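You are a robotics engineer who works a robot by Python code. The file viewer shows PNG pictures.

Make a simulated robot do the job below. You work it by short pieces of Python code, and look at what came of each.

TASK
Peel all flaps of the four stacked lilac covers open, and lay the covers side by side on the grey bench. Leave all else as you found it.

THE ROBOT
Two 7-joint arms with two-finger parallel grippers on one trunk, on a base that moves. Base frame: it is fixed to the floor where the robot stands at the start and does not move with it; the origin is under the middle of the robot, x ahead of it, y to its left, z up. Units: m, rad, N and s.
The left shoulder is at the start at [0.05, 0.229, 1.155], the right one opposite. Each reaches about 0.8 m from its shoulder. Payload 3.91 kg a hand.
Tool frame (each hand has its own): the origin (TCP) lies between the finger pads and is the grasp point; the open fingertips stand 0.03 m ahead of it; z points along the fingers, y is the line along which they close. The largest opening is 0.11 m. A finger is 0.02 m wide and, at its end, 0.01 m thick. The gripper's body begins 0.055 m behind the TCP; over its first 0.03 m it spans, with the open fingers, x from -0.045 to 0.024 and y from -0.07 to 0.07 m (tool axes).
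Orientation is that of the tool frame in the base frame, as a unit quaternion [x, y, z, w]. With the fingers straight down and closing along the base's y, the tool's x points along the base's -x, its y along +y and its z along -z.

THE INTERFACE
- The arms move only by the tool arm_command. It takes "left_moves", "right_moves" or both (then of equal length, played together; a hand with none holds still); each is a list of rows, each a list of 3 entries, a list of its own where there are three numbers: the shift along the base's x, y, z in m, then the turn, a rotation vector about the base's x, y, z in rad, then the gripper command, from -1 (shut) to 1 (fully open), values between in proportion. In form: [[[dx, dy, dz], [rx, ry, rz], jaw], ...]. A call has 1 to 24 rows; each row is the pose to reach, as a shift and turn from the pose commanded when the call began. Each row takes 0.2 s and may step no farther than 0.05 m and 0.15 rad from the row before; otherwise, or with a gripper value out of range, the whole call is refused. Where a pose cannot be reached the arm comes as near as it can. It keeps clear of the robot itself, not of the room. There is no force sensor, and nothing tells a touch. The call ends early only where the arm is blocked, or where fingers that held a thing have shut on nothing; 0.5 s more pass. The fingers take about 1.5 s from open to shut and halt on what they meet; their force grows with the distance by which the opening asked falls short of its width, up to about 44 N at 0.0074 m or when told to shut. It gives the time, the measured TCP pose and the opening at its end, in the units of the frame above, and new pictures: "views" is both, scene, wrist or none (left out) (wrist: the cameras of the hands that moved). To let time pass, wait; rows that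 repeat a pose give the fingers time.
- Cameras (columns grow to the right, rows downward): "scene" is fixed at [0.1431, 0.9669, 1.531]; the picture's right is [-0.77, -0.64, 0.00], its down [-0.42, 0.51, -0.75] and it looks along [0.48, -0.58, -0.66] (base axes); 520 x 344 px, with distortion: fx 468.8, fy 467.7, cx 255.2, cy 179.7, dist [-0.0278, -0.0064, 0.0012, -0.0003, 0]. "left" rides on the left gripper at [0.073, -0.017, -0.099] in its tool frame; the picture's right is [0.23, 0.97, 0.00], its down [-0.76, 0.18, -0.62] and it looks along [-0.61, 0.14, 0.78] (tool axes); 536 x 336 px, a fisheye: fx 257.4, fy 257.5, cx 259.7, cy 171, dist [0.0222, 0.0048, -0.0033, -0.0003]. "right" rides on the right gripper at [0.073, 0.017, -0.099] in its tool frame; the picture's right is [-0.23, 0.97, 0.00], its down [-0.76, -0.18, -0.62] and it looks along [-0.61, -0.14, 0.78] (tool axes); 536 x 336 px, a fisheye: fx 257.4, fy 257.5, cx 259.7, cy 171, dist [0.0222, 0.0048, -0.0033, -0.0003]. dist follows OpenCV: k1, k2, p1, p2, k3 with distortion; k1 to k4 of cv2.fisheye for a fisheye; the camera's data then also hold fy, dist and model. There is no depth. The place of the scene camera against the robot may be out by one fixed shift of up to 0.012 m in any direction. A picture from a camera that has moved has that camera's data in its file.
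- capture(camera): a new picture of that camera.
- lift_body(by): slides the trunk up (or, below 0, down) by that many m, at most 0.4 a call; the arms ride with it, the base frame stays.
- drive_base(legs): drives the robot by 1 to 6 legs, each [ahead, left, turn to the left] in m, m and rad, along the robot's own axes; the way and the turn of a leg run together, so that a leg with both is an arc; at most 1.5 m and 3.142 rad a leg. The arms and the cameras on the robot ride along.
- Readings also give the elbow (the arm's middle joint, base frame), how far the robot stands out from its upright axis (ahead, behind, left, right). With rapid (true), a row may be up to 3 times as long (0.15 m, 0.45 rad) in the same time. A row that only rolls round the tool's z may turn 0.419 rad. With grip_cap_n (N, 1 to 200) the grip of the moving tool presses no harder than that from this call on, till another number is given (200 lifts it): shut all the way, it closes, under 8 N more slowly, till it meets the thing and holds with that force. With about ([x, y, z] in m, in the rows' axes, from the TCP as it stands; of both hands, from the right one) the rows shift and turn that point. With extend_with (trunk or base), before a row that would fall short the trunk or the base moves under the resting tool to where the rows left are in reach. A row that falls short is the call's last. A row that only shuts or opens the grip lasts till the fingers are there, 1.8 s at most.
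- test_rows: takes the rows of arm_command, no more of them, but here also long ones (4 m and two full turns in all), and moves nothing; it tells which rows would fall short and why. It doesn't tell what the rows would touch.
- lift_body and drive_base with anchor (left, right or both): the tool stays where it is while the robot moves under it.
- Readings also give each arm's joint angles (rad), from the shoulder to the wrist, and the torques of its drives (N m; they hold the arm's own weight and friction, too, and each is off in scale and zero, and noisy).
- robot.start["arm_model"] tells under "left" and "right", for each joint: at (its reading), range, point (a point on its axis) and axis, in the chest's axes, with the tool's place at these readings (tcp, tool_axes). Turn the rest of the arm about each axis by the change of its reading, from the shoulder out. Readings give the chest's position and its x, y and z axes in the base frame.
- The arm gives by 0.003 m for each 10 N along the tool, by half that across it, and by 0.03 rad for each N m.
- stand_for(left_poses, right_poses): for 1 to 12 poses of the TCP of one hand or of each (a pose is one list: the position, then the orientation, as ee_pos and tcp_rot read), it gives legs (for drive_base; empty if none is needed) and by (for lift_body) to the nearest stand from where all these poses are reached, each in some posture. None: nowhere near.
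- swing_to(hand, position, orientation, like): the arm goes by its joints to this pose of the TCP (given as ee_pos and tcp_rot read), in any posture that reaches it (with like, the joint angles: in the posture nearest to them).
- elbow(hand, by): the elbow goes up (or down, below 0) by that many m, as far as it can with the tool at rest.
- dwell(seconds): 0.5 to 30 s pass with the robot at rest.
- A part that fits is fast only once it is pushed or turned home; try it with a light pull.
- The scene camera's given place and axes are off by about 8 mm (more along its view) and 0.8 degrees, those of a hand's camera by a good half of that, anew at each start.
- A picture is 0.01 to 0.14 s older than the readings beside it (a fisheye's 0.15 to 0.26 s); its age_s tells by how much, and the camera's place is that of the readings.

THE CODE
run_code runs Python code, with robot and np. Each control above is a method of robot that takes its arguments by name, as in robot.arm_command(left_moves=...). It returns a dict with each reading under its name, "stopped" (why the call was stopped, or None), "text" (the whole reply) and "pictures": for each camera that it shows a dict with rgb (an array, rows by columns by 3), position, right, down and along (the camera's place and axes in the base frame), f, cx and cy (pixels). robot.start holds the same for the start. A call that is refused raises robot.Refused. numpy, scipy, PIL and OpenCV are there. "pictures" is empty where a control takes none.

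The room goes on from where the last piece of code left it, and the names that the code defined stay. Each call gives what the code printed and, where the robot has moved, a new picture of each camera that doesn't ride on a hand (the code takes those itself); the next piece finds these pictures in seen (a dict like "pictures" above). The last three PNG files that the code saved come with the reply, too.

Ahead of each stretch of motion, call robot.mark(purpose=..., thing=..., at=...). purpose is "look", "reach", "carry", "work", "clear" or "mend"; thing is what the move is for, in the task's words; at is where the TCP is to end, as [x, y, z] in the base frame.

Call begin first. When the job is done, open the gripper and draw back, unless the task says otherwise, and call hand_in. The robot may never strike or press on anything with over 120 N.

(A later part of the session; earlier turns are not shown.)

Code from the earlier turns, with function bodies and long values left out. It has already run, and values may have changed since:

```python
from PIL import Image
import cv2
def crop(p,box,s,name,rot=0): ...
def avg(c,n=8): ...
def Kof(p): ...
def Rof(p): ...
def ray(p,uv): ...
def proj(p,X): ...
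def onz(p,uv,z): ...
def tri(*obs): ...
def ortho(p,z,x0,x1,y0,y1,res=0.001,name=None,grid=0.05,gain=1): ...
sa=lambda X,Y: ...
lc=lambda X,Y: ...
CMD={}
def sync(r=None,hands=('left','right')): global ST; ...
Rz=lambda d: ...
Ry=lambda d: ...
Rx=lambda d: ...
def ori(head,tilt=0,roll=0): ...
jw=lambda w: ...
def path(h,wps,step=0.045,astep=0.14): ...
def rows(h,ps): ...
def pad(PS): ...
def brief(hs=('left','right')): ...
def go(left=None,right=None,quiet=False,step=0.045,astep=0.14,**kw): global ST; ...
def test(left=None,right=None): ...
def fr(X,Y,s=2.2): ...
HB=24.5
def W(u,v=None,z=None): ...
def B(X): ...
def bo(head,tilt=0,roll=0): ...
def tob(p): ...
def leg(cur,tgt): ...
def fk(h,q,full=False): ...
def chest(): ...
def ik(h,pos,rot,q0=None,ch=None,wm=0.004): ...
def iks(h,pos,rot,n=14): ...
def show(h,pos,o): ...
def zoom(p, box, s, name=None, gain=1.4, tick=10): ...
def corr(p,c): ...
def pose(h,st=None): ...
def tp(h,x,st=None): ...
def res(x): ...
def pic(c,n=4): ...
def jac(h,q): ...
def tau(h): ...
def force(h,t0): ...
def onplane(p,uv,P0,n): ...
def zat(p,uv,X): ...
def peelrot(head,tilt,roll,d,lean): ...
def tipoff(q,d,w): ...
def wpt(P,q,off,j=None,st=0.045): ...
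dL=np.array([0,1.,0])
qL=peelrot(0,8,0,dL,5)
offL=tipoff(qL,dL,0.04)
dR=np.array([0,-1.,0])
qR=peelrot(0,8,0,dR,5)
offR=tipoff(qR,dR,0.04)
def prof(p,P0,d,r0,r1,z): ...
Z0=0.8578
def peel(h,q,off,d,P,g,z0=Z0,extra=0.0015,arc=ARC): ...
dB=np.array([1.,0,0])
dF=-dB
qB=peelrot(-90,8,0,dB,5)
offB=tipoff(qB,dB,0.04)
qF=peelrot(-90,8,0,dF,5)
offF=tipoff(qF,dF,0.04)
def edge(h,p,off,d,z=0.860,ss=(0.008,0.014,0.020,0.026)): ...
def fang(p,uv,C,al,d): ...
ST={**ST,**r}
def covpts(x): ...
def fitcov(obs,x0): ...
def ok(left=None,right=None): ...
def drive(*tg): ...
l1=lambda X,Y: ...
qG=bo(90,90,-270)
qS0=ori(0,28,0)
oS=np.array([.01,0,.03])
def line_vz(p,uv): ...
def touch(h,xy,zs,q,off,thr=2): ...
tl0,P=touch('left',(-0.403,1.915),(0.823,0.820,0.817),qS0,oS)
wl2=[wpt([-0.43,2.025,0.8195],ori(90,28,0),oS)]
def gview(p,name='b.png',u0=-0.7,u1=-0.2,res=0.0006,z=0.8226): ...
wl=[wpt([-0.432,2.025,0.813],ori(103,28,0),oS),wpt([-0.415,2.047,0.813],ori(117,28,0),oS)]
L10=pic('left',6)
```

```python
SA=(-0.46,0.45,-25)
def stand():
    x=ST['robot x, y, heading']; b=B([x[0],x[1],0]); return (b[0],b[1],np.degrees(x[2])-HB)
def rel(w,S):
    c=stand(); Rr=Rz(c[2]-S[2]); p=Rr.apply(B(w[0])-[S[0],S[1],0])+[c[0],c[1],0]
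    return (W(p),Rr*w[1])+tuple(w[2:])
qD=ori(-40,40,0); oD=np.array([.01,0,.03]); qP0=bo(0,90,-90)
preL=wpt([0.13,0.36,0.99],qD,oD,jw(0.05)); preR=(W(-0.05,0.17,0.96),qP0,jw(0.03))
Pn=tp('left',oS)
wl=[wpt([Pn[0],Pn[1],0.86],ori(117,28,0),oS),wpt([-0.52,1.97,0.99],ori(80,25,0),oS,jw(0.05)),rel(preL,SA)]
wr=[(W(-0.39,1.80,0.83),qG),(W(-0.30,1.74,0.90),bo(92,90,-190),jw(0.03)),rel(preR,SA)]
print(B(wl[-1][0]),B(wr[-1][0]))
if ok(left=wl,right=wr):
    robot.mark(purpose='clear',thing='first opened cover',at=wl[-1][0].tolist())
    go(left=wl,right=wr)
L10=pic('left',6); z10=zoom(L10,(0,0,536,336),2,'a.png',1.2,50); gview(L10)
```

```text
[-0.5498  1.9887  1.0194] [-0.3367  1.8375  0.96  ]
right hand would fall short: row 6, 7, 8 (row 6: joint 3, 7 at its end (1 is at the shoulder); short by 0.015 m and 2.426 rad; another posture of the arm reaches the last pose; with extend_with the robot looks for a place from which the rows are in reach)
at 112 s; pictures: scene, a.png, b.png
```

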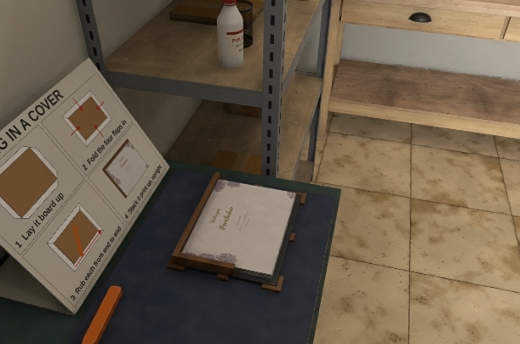

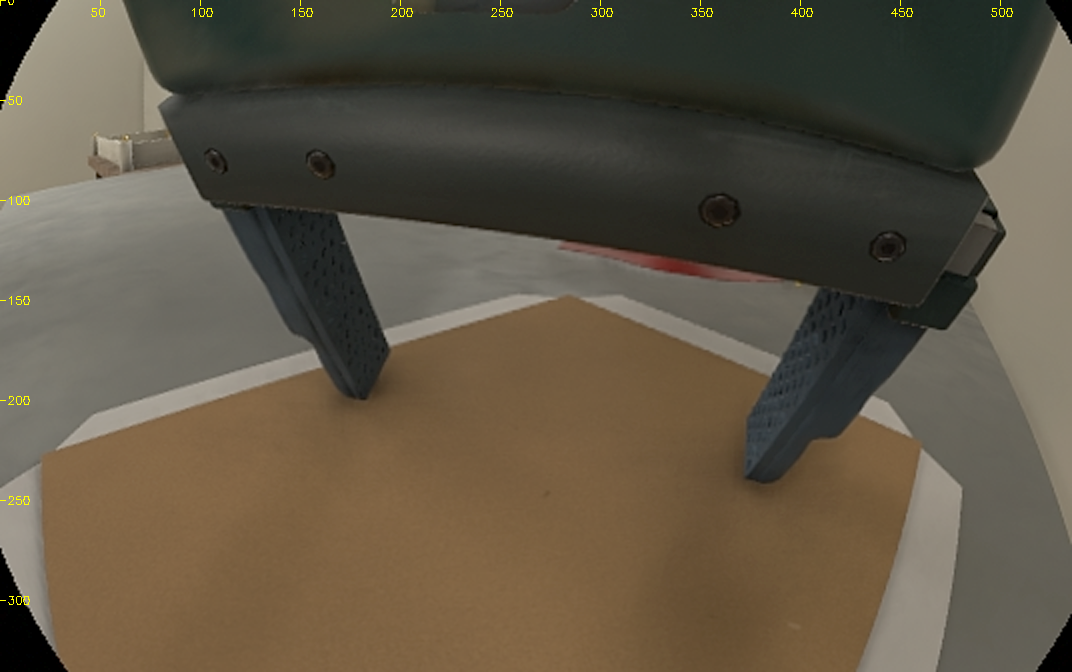

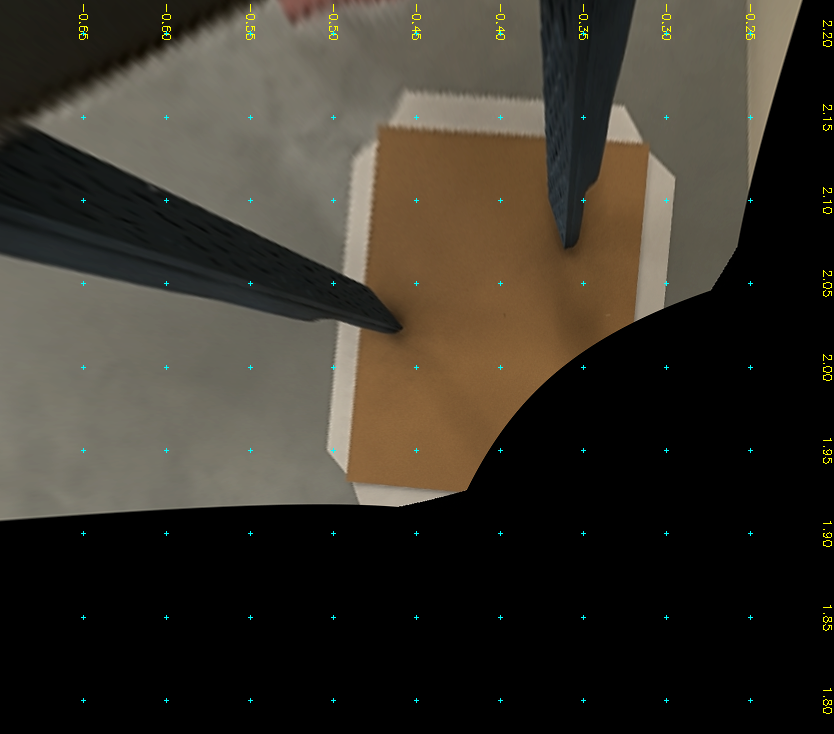

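```python
def rows(h,ps):
    p,q=CMD[h]; out=[]; prev=np.zeros(3)
    for a,b,j in ps:
        rv=(b*q.inv()).as_rotvec(); n=np.linalg.norm(rv)
        if n>1:
            alt=rv*(n-2*np.pi)/n
            if np.linalg.norm(alt-prev)<np.linalg.norm(rv-prev): rv=alt
        prev=rv; out.append([(a-p).tolist(),rv.tolist(),float(j)])
    return out
preR=(W(-0.05,0.19,0.96),bo(0,90,-270),jw(0.03))
wr=[(W(-0.39,1.80,0.85),qG),rel(preR,SA)]
if ok(left=wl,right=wr):
    robot.mark(purpose='clear',thing='first opened cover',at=wl[-1][0].tolist())
    go(left=wl,right=[(None,None)]*3+wr)
L10=pic('left',6); z10=zoom(L10,(0,0,536,336),2,'a.png',1.2,50); gview(L10)
```

```text
left [-0.8308, 1.8173, 1.0197] err mm [-0.8  0.7  0.3] deg [0.1 0.  0.1] w 0.0505 
   q [1.318, 0.757, -1.045, 1.843, 1.012, -1.426, 0.703] tau [12.09, 0.9, 5.88, 0.52, -0.44, 0.39, 0.08] elb [-1.0636, 1.5156, 1.0532]
right [-0.591, 1.757, 0.9601] err mm [-0.3 -0.4  0.1] deg [-0.3 -0.3  0. ] w 0.0298 
   q [1.705, 0.607, -2.276, 2.206, -0.504, -1.264, -2.55] tau [11.54, -1.43, 5.96, 0.56, -0.75, -0.71, 0.02] elb [-0.2468, 1.6178, 1.1285]
at 114 s; pictures: scene, a.png, b.png
```

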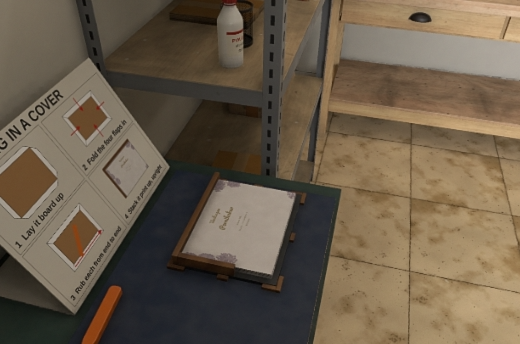

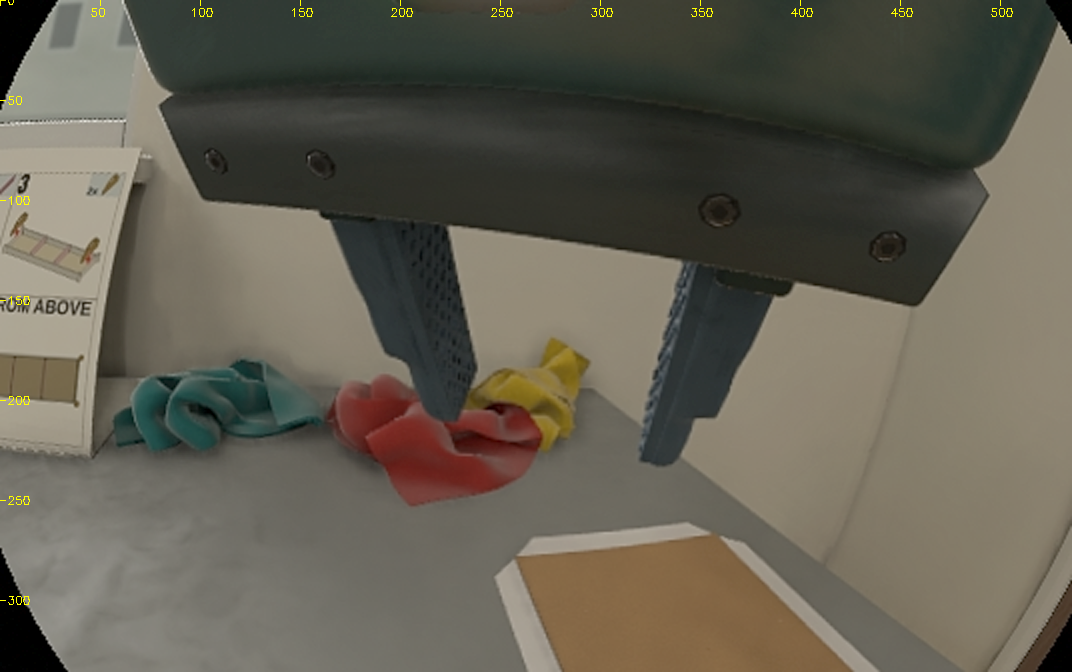

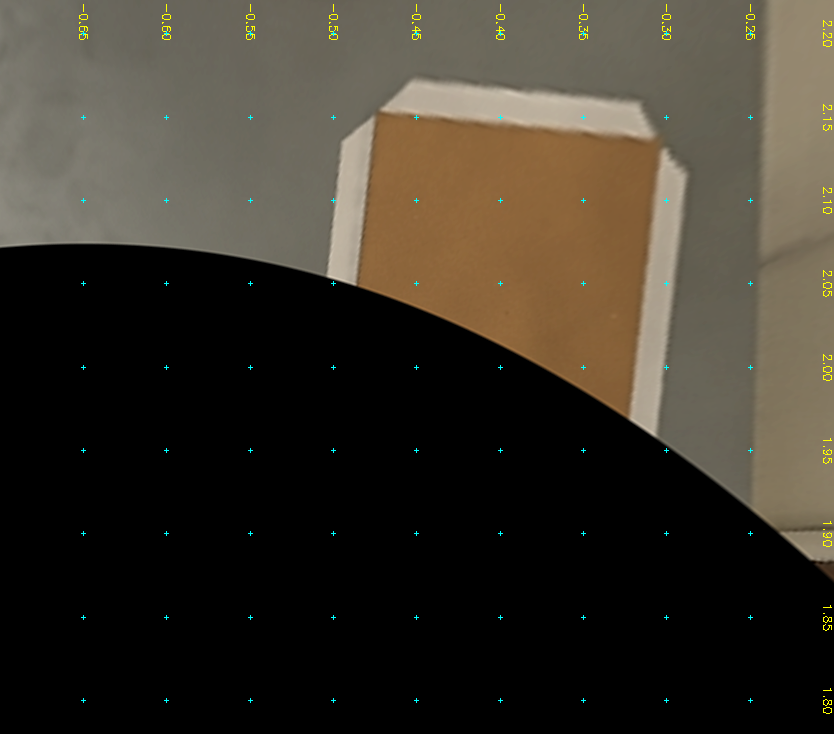

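```python
robot.mark(purpose='reach',thing='second lilac cover',at=wpt([0.23,0.205,0.876],qD,oD)[0].tolist())
drive((-0.60,0.88,40),SA)
L3=pic('left',6); S3=pic('scene',6)
ortho(L3,0.8758,0.0,0.35,0.0,0.45,0.0005,'a.png',0.05); ortho(S3,0.8745,0.0,0.35,0.0,0.45,0.0005,'b.png',0.05)
def dragwp(zt): return [wpt([0.222,0.205,zt+0.025],qD,oD),wpt([0.228,0.205,zt+0.005],qD,oD,None,0.012),wpt([0.228,0.205,zt-0.003],qD,oD,None,0.004)],[wpt([0.103,0.202,zt-0.003],qD,oD,None,0.018)]
a,b=dragwp(0.8758)
print(ok(left=a+b,right=[(W(-0.04,0.189,0.90),bo(0,90,-270)),(W(-0.03,0.189,0.875),None)]))
```

```text
None base [-0.469   0.4346] -25.817802928800894 w 0.0298 chest z 1.1048
True
at 121 s; pictures: scene, a.png, b.png
```

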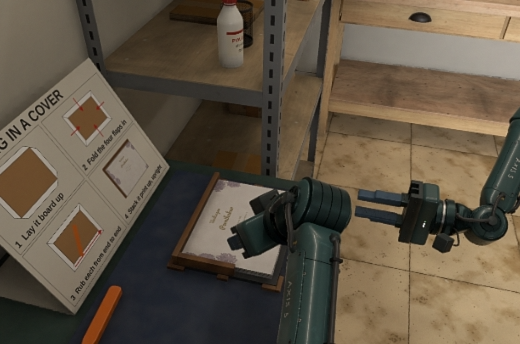

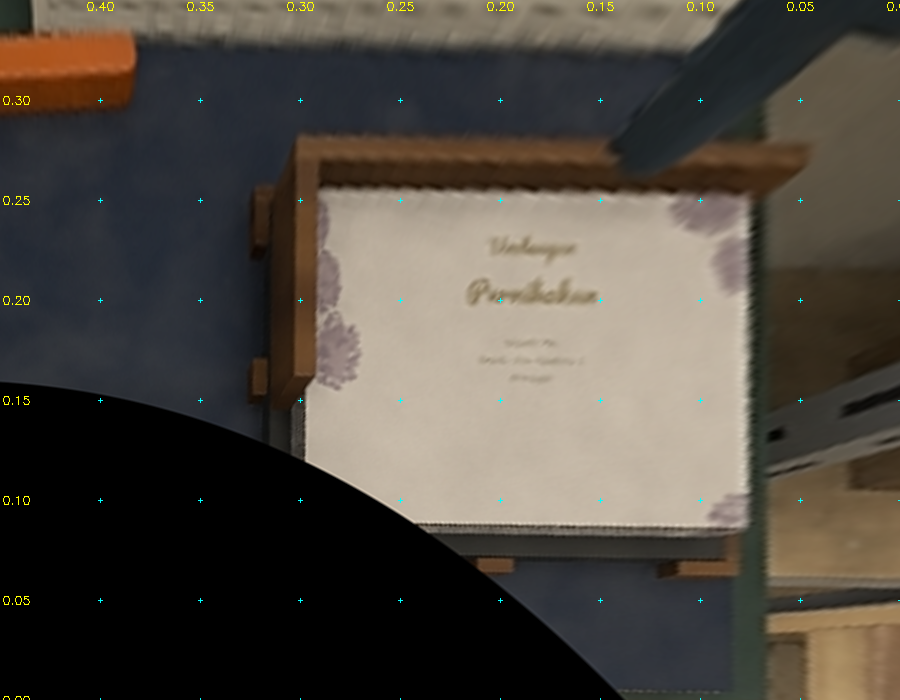

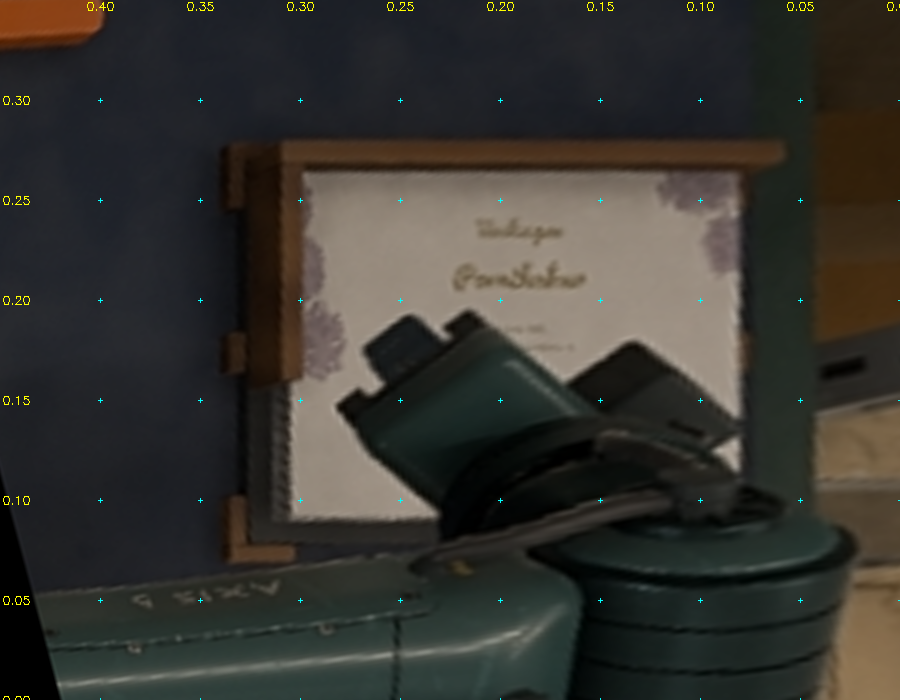

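```python
def dragwp(zt,du=0,dv=0): return [wpt([0.214+du,0.2+dv,zt+0.025],qD,oD),wpt([0.221+du,0.2+dv,zt+0.005],qD,oD,None,0.012),wpt([0.221+du,0.2+dv,zt-0.003],qD,oD,None,0.004)],[wpt([0.098+du,0.198+dv,zt-0.003],qD,oD,None,0.018)]
a,b=dragwp(0.8758)
go(left=a,right=[(W(-0.04,0.186,0.90),bo(0,90,-270)),(W(-0.031,0.186,0.8745),None)]); print(tp('left',oD))
robot.mark(purpose='work',thing='second lilac cover',at=b[-1][0].tolist())
go(left=b); print(tp('left',oD))
L3=pic('left'); R3=pic('right'); zoom(L3,(0,0,536,336),1.6,'a.png',1.2,50); zoom(R3,(150,100,400,336),3,'b.png',1.2,50)
```

```text
left [0.6027, 0.5129, 0.9056] err mm [0.7 1.2 3.4] deg [-0.2 -0.3  0. ] w 0.0505 
   q [1.278, 0.239, -1.147, 0.963, 0.85, -1.038, 0.454] tau [13.85, 0.37, 3.79, 2.25, -0.04, 0.27, 0.11] elb [0.2385, 0.7145, 1.0271]
right [0.3892, 0.3928, 0.8738] err mm [-0.5  1.4 -0.7] deg [ 0.  -0.1  0.2] w 0.0298 
   q [1.438, 0.48, -2.239, 1.92, -0.67, -1.246, -2.478] tau [12.41, -0.72, 5.83, 1.03, -0.74, -0.7, 0.04] elb [0.2061, 0.0749, 1.0554]
[0.2222 0.2006 0.8762]
left [0.4914, 0.4632, 0.9049] err mm [0.5 4.3 2.7] deg [-0.2 -0.4  0.1] w 0.0503 
   q [1.185, 0.351, -1.21, 1.527, 0.674, -1.281, 0.855] tau [11.89, -0.62, 4.67, 1.75, 0.19, 0.13, 0.11] elb [0.2213, 0.7504, 0.9982]
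[0.1004 0.2015 0.8756]
at 125 s; pictures: scene, a.png, b.png
```

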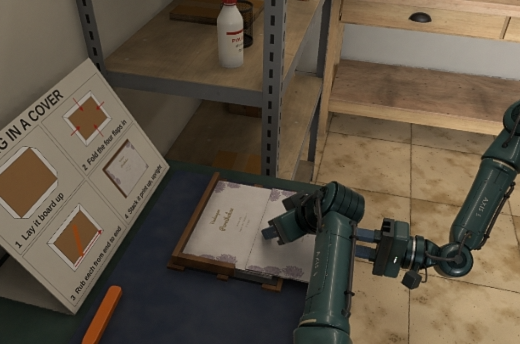

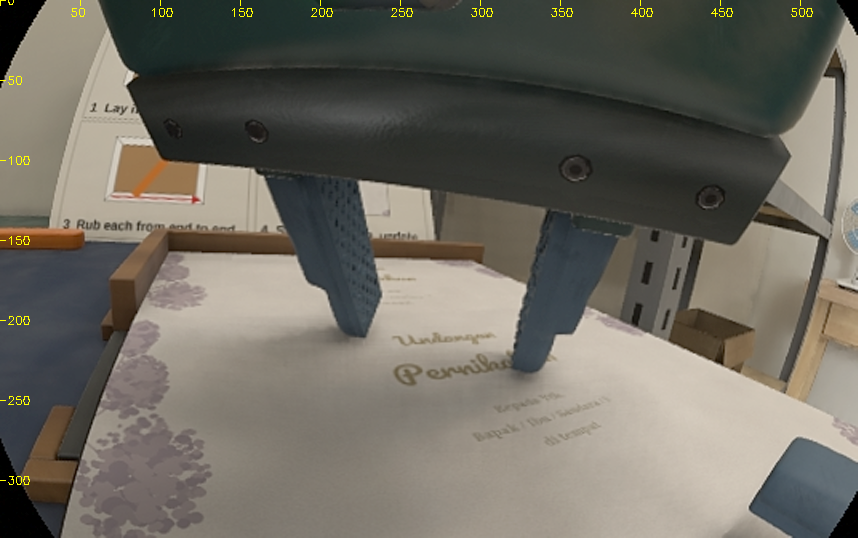

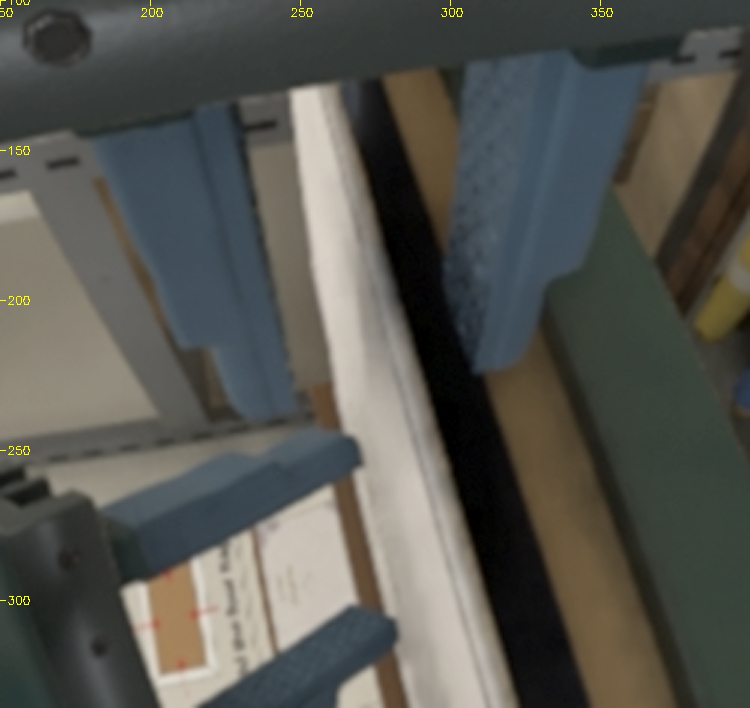

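```python
def flip(r0,r1,name):
    rr=lambda f:bo(0,90,r0+(r1-r0)*f); p=B(CMD['right'][0]); Pl=B(CMD['left'][0])+qD.apply(oD)
    wl=[wpt(Pl+[0,0.005,0.03],qD,oD),wpt([0.09,0.34,0.96],qD,oD),(W(0.075,0.55,1.02),bo(-10,15,0),jw(0.04))]
    wr=[(None,None),(None,None),(W(p+[0,0,0.012]),None),(W(p+[0,0,0.04]),None),(W(-0.02,0.19,0.98),rr(.15)),(W(-0.01,0.23,1.005),rr(.5)),(W(-0.02,0.36,0.96),rr(.93)),(W(-0.03,0.44,0.91),rr(1))]
    wl2=[wpt([0.06,0.55,0.92],qL,offL)]; wr2=[(W(-0.037,0.475,0.87),None),(W(-0.037,0.475,0.8565),None,None,0.007)]
    if not ok(left=wl+wl2,right=wr+wr2): return False
    robot.mark(purpose='reach',thing=name,at=CMD['right'][0].tolist())
    go(right=[(None,None,-1)],quiet=True); print('w',ST['right_gripper_width'])
    if not 0.001<ST['right_gripper_width']<0.004: return False
    robot.mark(purpose='carry',thing=name,at=wr2[-1][0].tolist())
    nl=len(path('left',wl)); nr=len(path('right',wr))
    return go(left=wl+[(None,None)]*max(0,nr-nl)+wl2,right=wr+wr2)
flip(-270,-90,'second lilac cover')
L3=pic('left',6); ortho(L3,0.8575,-0.06,0.18,0.30,0.66,0.00035,'c.png',0.02)
```

```text
w 0.0023
left [0.3189, 0.7791, 0.9519] err mm [-0.7  0.7 -0.8] deg [-0.  -0.1  0.1] w 0.0401 
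   q [1.169, 1.159, -0.969, 1.967, 1.34, -1.868, 1.15] tau [9.67, 2.42, 5.54, -0.39, -0.21, 0.01, 0.07] elb [0.0796, 0.942, 1.061]
right [0.2642, 0.6539, 0.8566] err mm [-0.2  2.   0.1] deg [-0.2 -0.2 -0.1] w 0.0019 
   q [0.499, -0.161, -1.525, 1.515, -1.025, -1.134, -0.127] tau [6.88, -8.15, 3.08, 4.17, -0.65, -0.09, -0.07] elb [0.0775, 0.274, 0.8372]
at 135 s; pictures: scene, c.png
```

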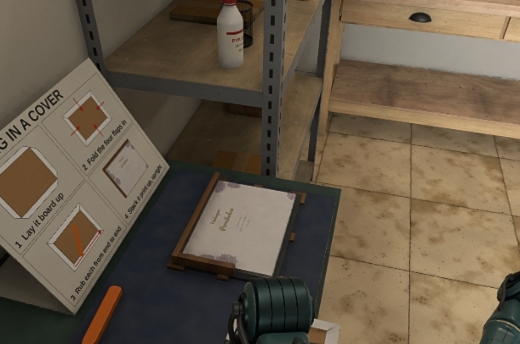

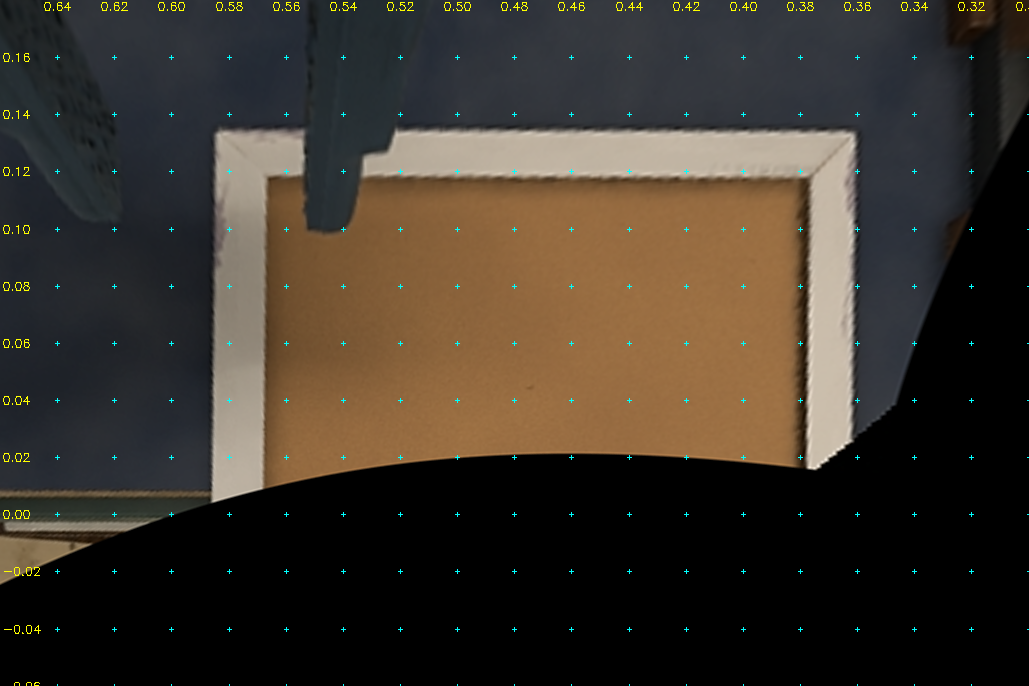

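```python
ARC2=[(-0.004,0.0),(0.0008,0.0),(0.0016,0.003),(0.003,0.007),(0.006,0.0105),(0.012,0.012),(0.020,0.012),(0.027,0.008),(0.033,0.004),(0.0345,0.0)]
def peel2(q,off,d,P,g,name,lift=0.0055,arc=ARC2):
    Pc=B(CMD['left'][0])+q.apply(off); C=Pc+d*(np.dot(P-Pc,d)+g+0.0015)
    wl=[wpt([*(C+d*r)[:2],Z0+z],q,off) for r,z in arc]
    robot.mark(purpose='work',thing=name,at=wl[-1][0].tolist())
    p=CMD['right'][0]
    wr=[(None,None)]*(len(arc)-2)+[(p+[0,0,lift/2],None),(p+[0,0,lift],None)] if lift else None
    go(left=wl,right=wr,quiet=True); print('end',tp('left',off),pose('right')[0])
def approach(q,off,d,xy,name,lower=True,ss=(0.008,0.014,0.020,0.026)):
    p=CMD['left'][0]; wl=[]
    if p[2]<0.91: wl=[(p+[0,0,0.025],None)]
    wl+=[wpt([*xy,0.875],q,off),wpt([*xy,0.861],q,off,None,0.007)]
    pr=CMD['right'][0].copy(); wr=None
    if lower and pr[2]>0.858: pr[2]=0.8565; wr=[(None,None),(None,None),(pr,None,None,0.002)]
    assert ok(left=wl)
    robot.mark(purpose='reach',thing=name,at=wl[-1][0].tolist())
    go(left=wl,right=wr,quiet=True)
    L=pic('left'); P,g=edge('left',L,off,d,ss=ss); return L,P,g
def sheet(ps,name='a.png',s=1.15):
    ims=[cv2.resize(np.ascontiguousarray(np.clip(255*(p['rgb'][::-1,::-1]/255.)**0.75,0,255).astype(np.uint8)[90:]),None,fx=s,fy=s,interpolation=cv2.INTER_CUBIC) for p in ps]
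    if len(ims)%2: ims.append(np.zeros_like(ims[0]))
    Image.fromarray(np.vstack([np.hstack(ims[i:i+2]) for i in range(0,len(ims),2)])).save(name)
nm='second cover'
La,P,g=approach(qL,offL,dL,(0.035,0.558),'left flap of the '+nm); assert 0.003<g<0.018
peel2(qL,offL,dL,P,g,'left flap of the '+nm); Lb=pic('left')
sheet([La,Lb])
```

```text
gap mm [12.2 12.  12.  12. ] P [0.0346 0.558  0.8608]
end [0.0358 0.6059 0.857 ] [-0.0369  0.4749  0.8604]
at 138 s; pictures: scene, a.png
```

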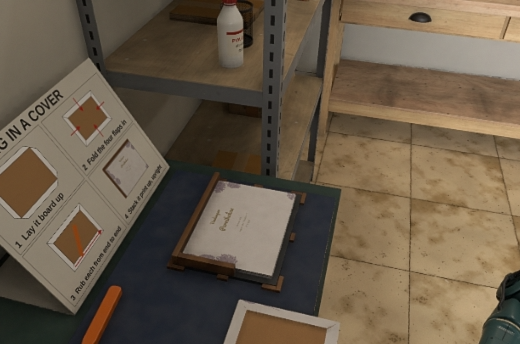

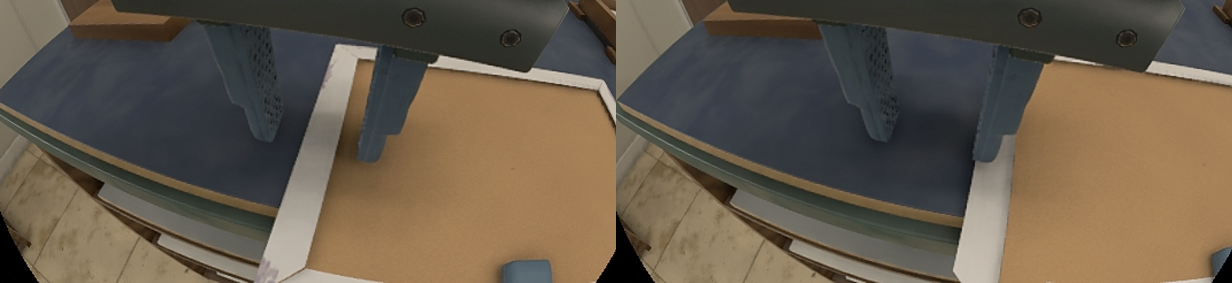

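```python
La,P,g=approach(qR,offR,dR,(0.035,0.393),'right flap of the '+nm); assert 0.003<g<0.018
peel2(qR,offR,dR,P,g,'right flap of the '+nm,0.0065); Lb=pic('left')
Lc,P,g=approach(qB,offB,dB,(0.103,0.49),'back flap of the '+nm); assert 0.003<g<0.018
peel2(qB,offB,dB,P,g,'back flap of the '+nm,0.0065); Ld=pic('left')
sheet([La,Lb,Lc,Ld])
```

```text
gap mm [15.6 15.4 15.4 15.4] P [0.0347 0.3935 0.8616]
end [0.0368 0.3423 0.8587] [-0.0382  0.4753  0.8626]
gap mm [13.2 13.2 13.  13. ] P [0.1042 0.4904 0.8615]
end [0.153  0.4906 0.8584] [-0.0362  0.4757  0.8623]
at 149 s; pictures: scene, a.png
```

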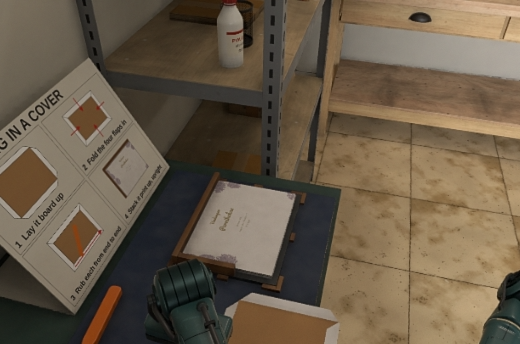

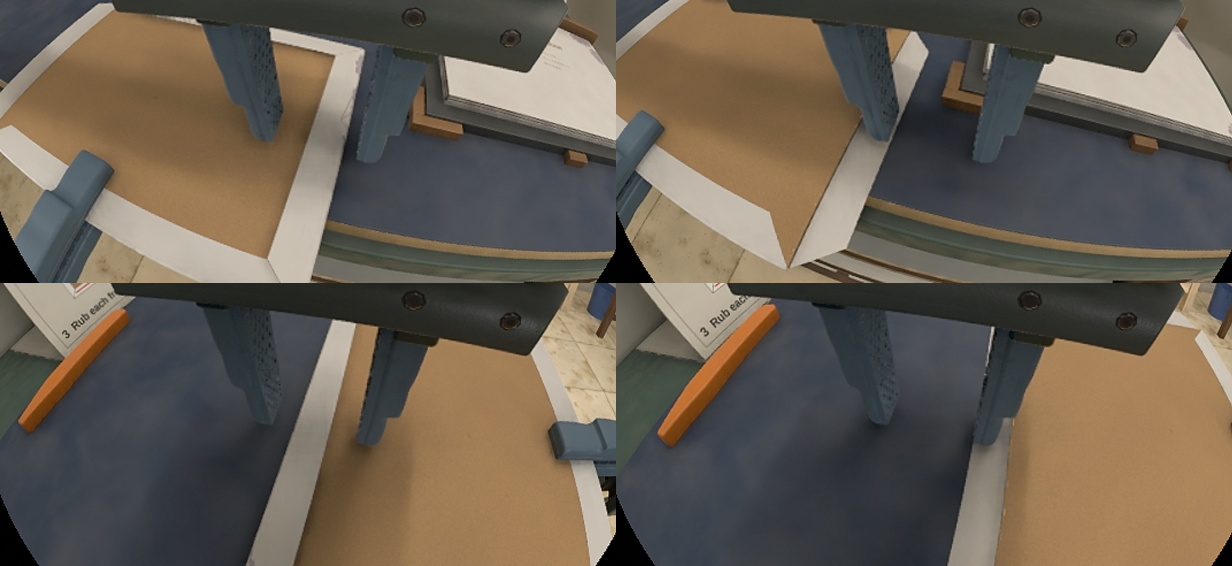

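```python
def hold(roll,name):
    s=1 if roll==-90 else -1
    qH=ori(20 if s>0 else 8,40,roll if s>0 else -255); offH=np.array([0 if s>0 else -0.008,s*0.023,0.029])
    p=B(CMD['right'][0]); pl=CMD['left'][0]
    w0=[(W(-0.045,p[1],0.8565),None,None,0.005)]
    w1=[(None,None,jw(0.03)),(W(-0.09,p[1]-0.005,0.858),None),(W(-0.085,0.44,0.91),bo(4,78,roll)),wpt([0.04,0.40,0.878],qH,offH),wpt([0.04,0.40,0.862],qH,offH,None,0.008),wpt([0.04,0.40,0.852],qH,offH,None,0.005)]
    wl=[(pl+[0,0,0.02],None,None,0.01),wpt([0.13,0.55,0.89],qB,offB)]
    assert ok(left=wl,right=w0+w1)
    robot.mark(purpose='reach',thing='board of the '+name+', to hold it down',at=w1[-1][0].tolist())
    go(left=wl,right=[(None,None)]+w0+w1); print(tp('right',offH))
    return qH,offH
qH,offH=hold(-90,nm)
La,P,g=approach(qF,offF,dF,(-0.010,0.545),'front flap of the '+nm,False,(0.004,0.008,0.012))
sheet([La,pic('right')])
```

```text
left [0.4033, 0.7902, 0.9234] err mm [ 0.  -1.1  0.7] deg [-0.1  0.1 -0.2] w 0.0404 
   q [1.23, 1.066, -1.086, 1.571, 1.428, -1.592, -0.677] tau [10.68, 2.76, 5.76, 0.4, -0.02, 0.22, 0.0] elb [0.1078, 0.9274, 1.0616]
right [0.3652, 0.6163, 0.896] err mm [0.4 1.4 7. ] deg [ 0.7 -0.4  0.1] w 0.0294 
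   q [0.892, -0.168, -1.037, 1.482, 0.454, -1.368, -1.147] tau [8.0, -2.71, 1.69, 0.73, 0.4, -0.68, 0.01] elb [0.1738, 0.2705, 0.9209]
[0.0414 0.4014 0.859 ]
gap mm [16.6  0.4  0.8] P [-0.01    0.5455  0.8621]
at 155 s; pictures: scene, a.png
```

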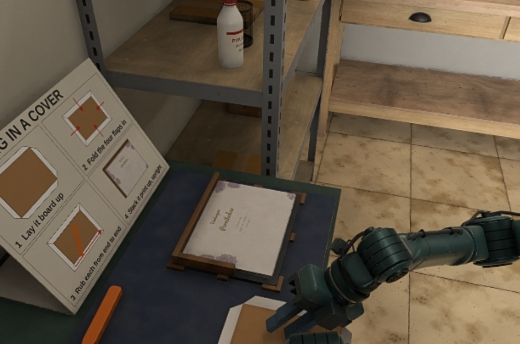

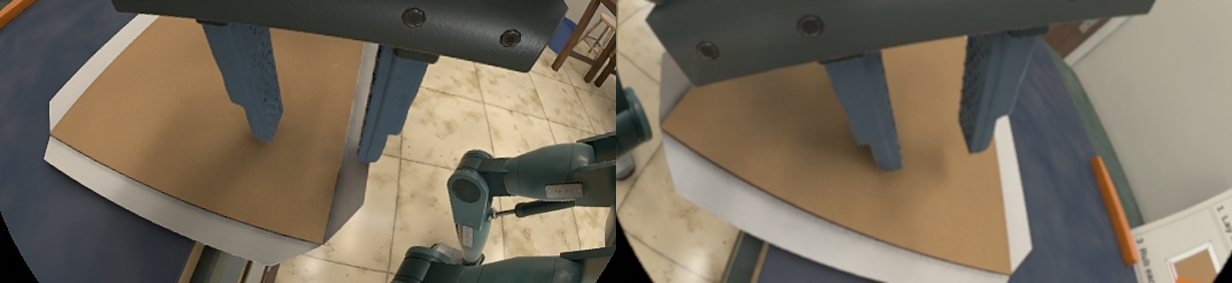

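```python
zoom(La,(200,120,400,336),4,'b.png',1.2,20)
def unhold(roll,name,vc=0.473):
    wR=[wpt([0.036,0.40,0.882],qH,offH),(W(-0.095,0.44,0.91),bo(4,78,roll),jw(0.04)),(W(-0.10,vc,0.86),bo(0,90,roll))]
    wL=[(CMD['left'][0]+[0,0,0.025],None),(W(0.045,0.62,0.97),bo(-90,15,0))]
    assert ok(left=wL,right=wR+[(W(-0.04,vc,0.856),None)])
    robot.mark(purpose='reach',thing='opened '+name,at=W(-0.04,vc,0.856).tolist())
    go(left=wL,right=[(None,None)]+wR)
unhold(-90,nm)
L6=pic('left',8); z6=zoom(L6,(150,95,450,335),4,'a.png',1.2,20)
```

```text
left [0.2783, 0.8183, 0.9699] err mm [-0.5  0.5 -0.1] deg [0.1 0.2 0.3] w 0.0404 
   q [1.147, 1.511, -0.967, 1.948, 1.778, -1.546, -0.67] tau [6.44, 4.16, 5.81, -0.78, 0.1, 0.21, 0.05] elb [-0.0134, 0.9754, 1.1021]
right [0.2068, 0.6246, 0.8592] err mm [-1.1  0.7 -0.8] deg [0.2 0.1 0.3] w 0.0403 
   q [0.426, -0.068, -1.611, 1.717, -1.075, -1.246, -0.188] tau [6.71, -7.8, 3.23, 5.06, -0.87, 0.12, -0.01] elb [0.0565, 0.2466, 0.8221]
at 158 s; pictures: scene, b.png, a.png
```

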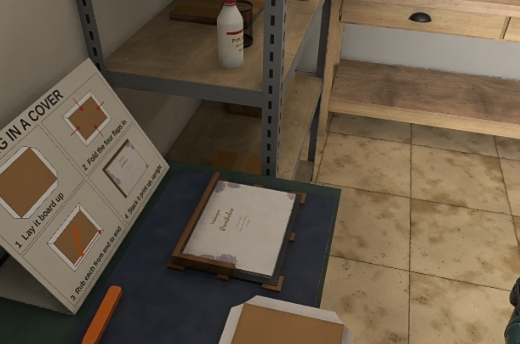

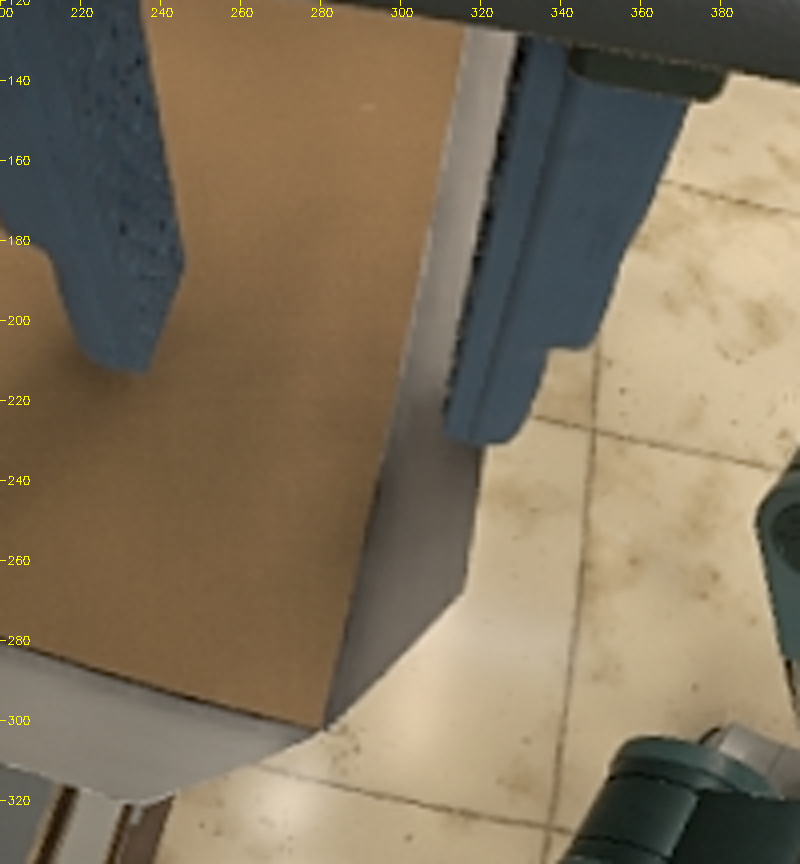

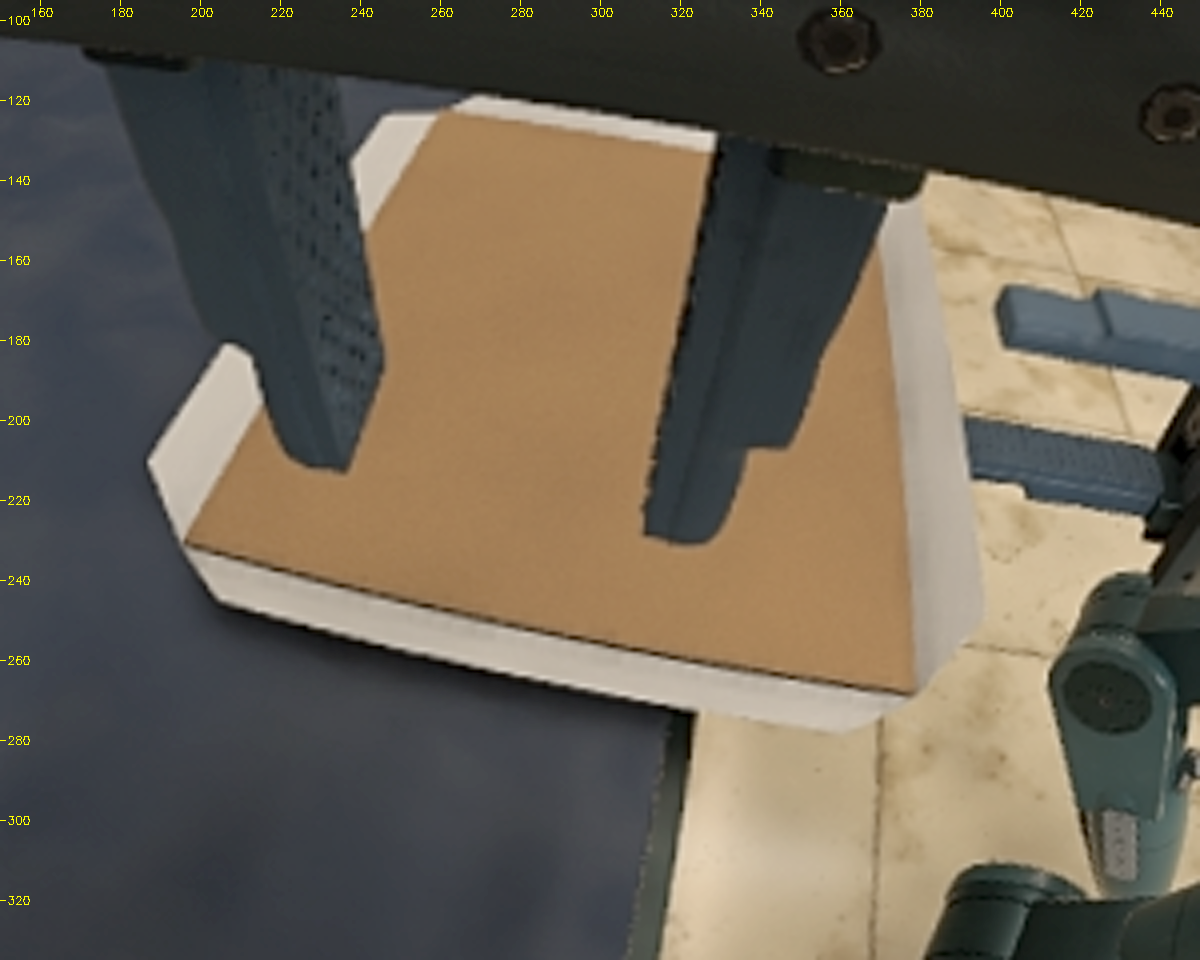

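```python
x=fitcov([(L6,n,z6(*uv)) for n,uv in dict(BL=(184,543),FL=(916,692),BR=(440,112),BLu=(147,463),BRu=(385,116),BLv=(218,603),FLv=(842,733),BRv=(474,96),FLu=(983,628)).items()],[0.04,0.47,0.8573,0,.3,.3,.3,.3,.0177,.084,.111])
def regrab(roll,name,vc=0.473):
    q=bo(0,90,roll)
    go(right=[(W(-0.04,vc,0.8565),q,None,0.03),(None,None,-1)],quiet=True); print('w',ST['right_gripper_width'])
    assert 0.001<ST['right_gripper_width']<0.004
regrab(-90,nm)
def gstand(uc): return (uc-0.15,1.42,70)
UC=[-0.40,-0.635,-0.865,-1.095]
def topose(roll,uc,name):
    S=gstand(uc-0.03)
    wl=[rel(wpt([uc-0.11,1.92,1.03],ori(-10,28,0),oS,1.0),S)]; wr=[(CMD['right'][0]+[0,0,0.03],None,None,0.015),rel((W(uc-0.045,1.82,0.95),bo(90,90,roll)),S)]
    assert ok(left=wl,right=wr)
    robot.mark(purpose='carry',thing='opened '+name,at=W(uc-0.045,1.828,0.822).tolist())
    go(left=wl,right=wr)
topose(-90,UC[1],nm)
L6=pic('left',6); z6=zoom(L6,(0,0,536,336),2,'a.png',1.2,50)
```

```text
pos [0.039  0.4774 0.8558] yaw 0.8 B L R F [16.9 19.4  3.  19.2] [0.0168 0.0839 0.109 ] rms 0.96
w 0.0019
left [0.3821, 0.5359, 1.0618] err mm [-1.  -0.3  0.6] deg [-0.2  0.1  0. ] w 0.1098 
   q [1.47, 0.639, -1.021, 1.625, 1.716, -1.613, -0.391] tau [12.57, 0.92, 5.67, 0.36, 0.08, 0.45, 0.07] elb [0.2048, 0.8308, 1.0879]
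right [0.3107, 0.4388, 0.9511] err mm [0.5 1.5 1.1] deg [-0.2 -0.1  0.1] w 0.0021 
   q [0.59, 0.442, -1.281, 2.231, -0.7, -1.18, -0.353] tau [8.74, -2.34, 4.46, 4.08, -1.15, 0.21, 0.04] elb [0.093, 0.0879, 0.8685]
at 163 s; pictures: scene, a.png
```

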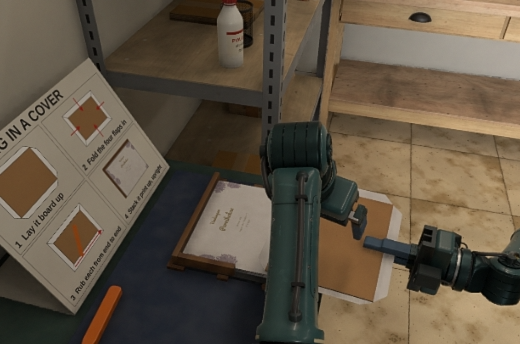

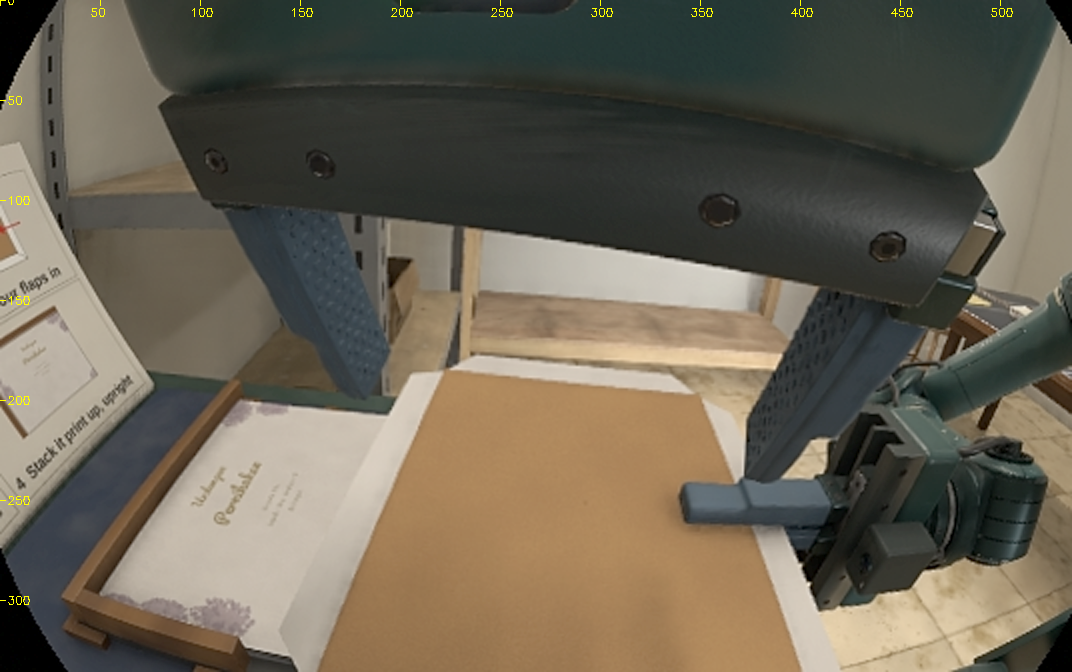

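```python
L6=pic('left',12); zoom(L6,(456,120,536,230),8,'a.png',1.2,20)
R6=pic('right',6); zoom(R6,(0,0,536,336),1.6,'b.png',1.2,50)
```

```text
at 163 s; pictures: a.png, b.png
```

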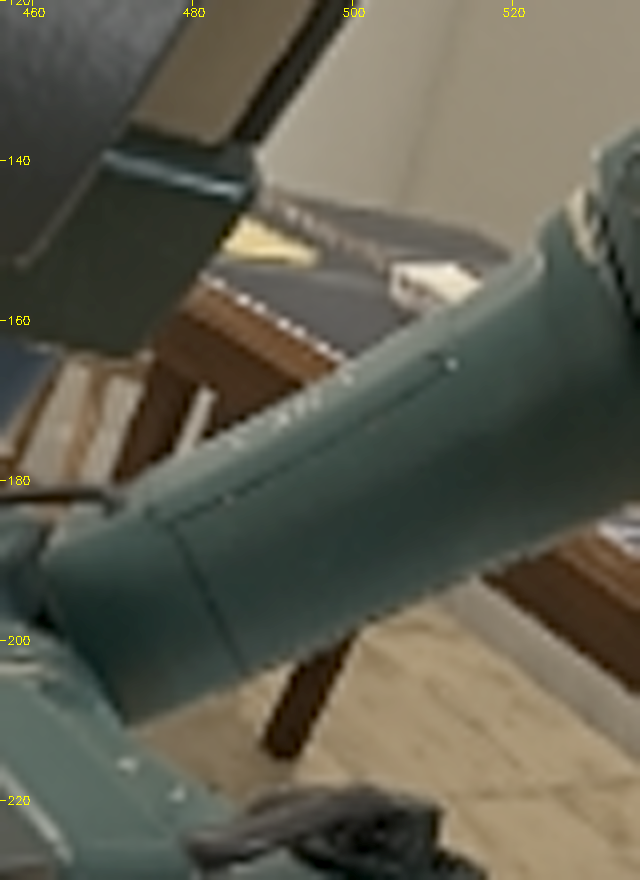

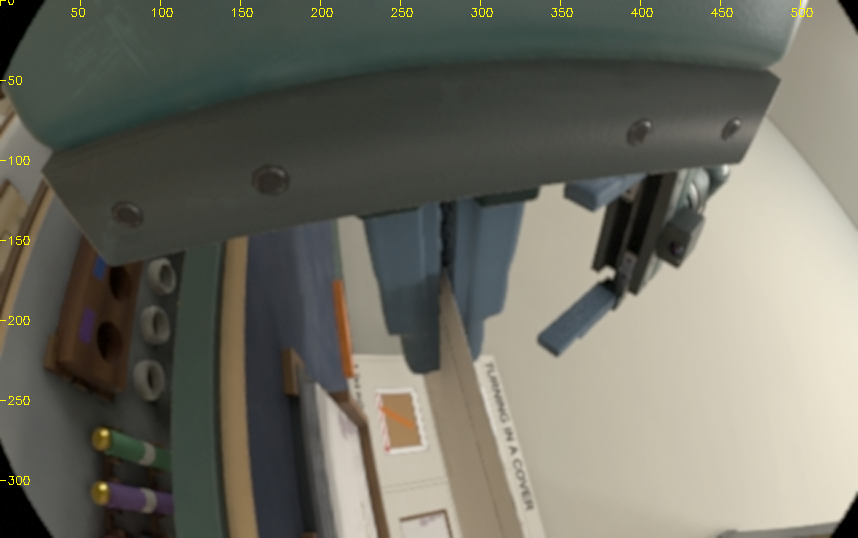

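```python
qS1=ori(-25,28,0)
def arrive(roll,uc,via):
    drive(via,gstand(uc-0.03))
    wr=[(W(uc-0.045,1.822,0.85),bo(90,90,roll))]; wl=[wpt([uc-0.10,1.915,0.93],qS1,oS,1.0)]
    assert ok(left=wl,right=wr); go(left=wl,right=wr)
    return pic('left',6),pic('right',6)
L10,R10=arrive(-90,UC[1],(-0.68,0.90,40))
gview(L10,'a.png',-0.9,-0.2,0.0008,0.82); zr10=zoom(R10,(120,100,400,336),3,'b.png',1.3,20)
```

```text
None base [-0.8229  1.4175] 70.32451509415125 w 0.0021 chest z 1.1046
left [-0.9741, 1.6728, 0.9602] err mm [-0.9 -0.  -1. ] deg [-0.   0.2  0.1] w 0.1098 
   q [1.293, 0.578, -1.086, 1.557, 1.66, -1.532, -0.737] tau [13.69, 1.2, 5.75, 1.02, 0.23, 0.34, 0.06] elb [-1.2553, 1.4599, 1.0416]
right [-0.8792, 1.6094, 0.851] err mm [ 0.1 -1.6  1. ] deg [ 0.  -0.1  0.2] w 0.0021 
   q [0.456, 0.49, -1.344, 2.007, -0.986, -1.026, -0.059] tau [8.84, -0.69, 4.79, 5.16, -0.93, 0.01, -0.06] elb [-0.5033, 1.3934, 0.8529]
at 173 s; pictures: scene, a.png, b.png
```

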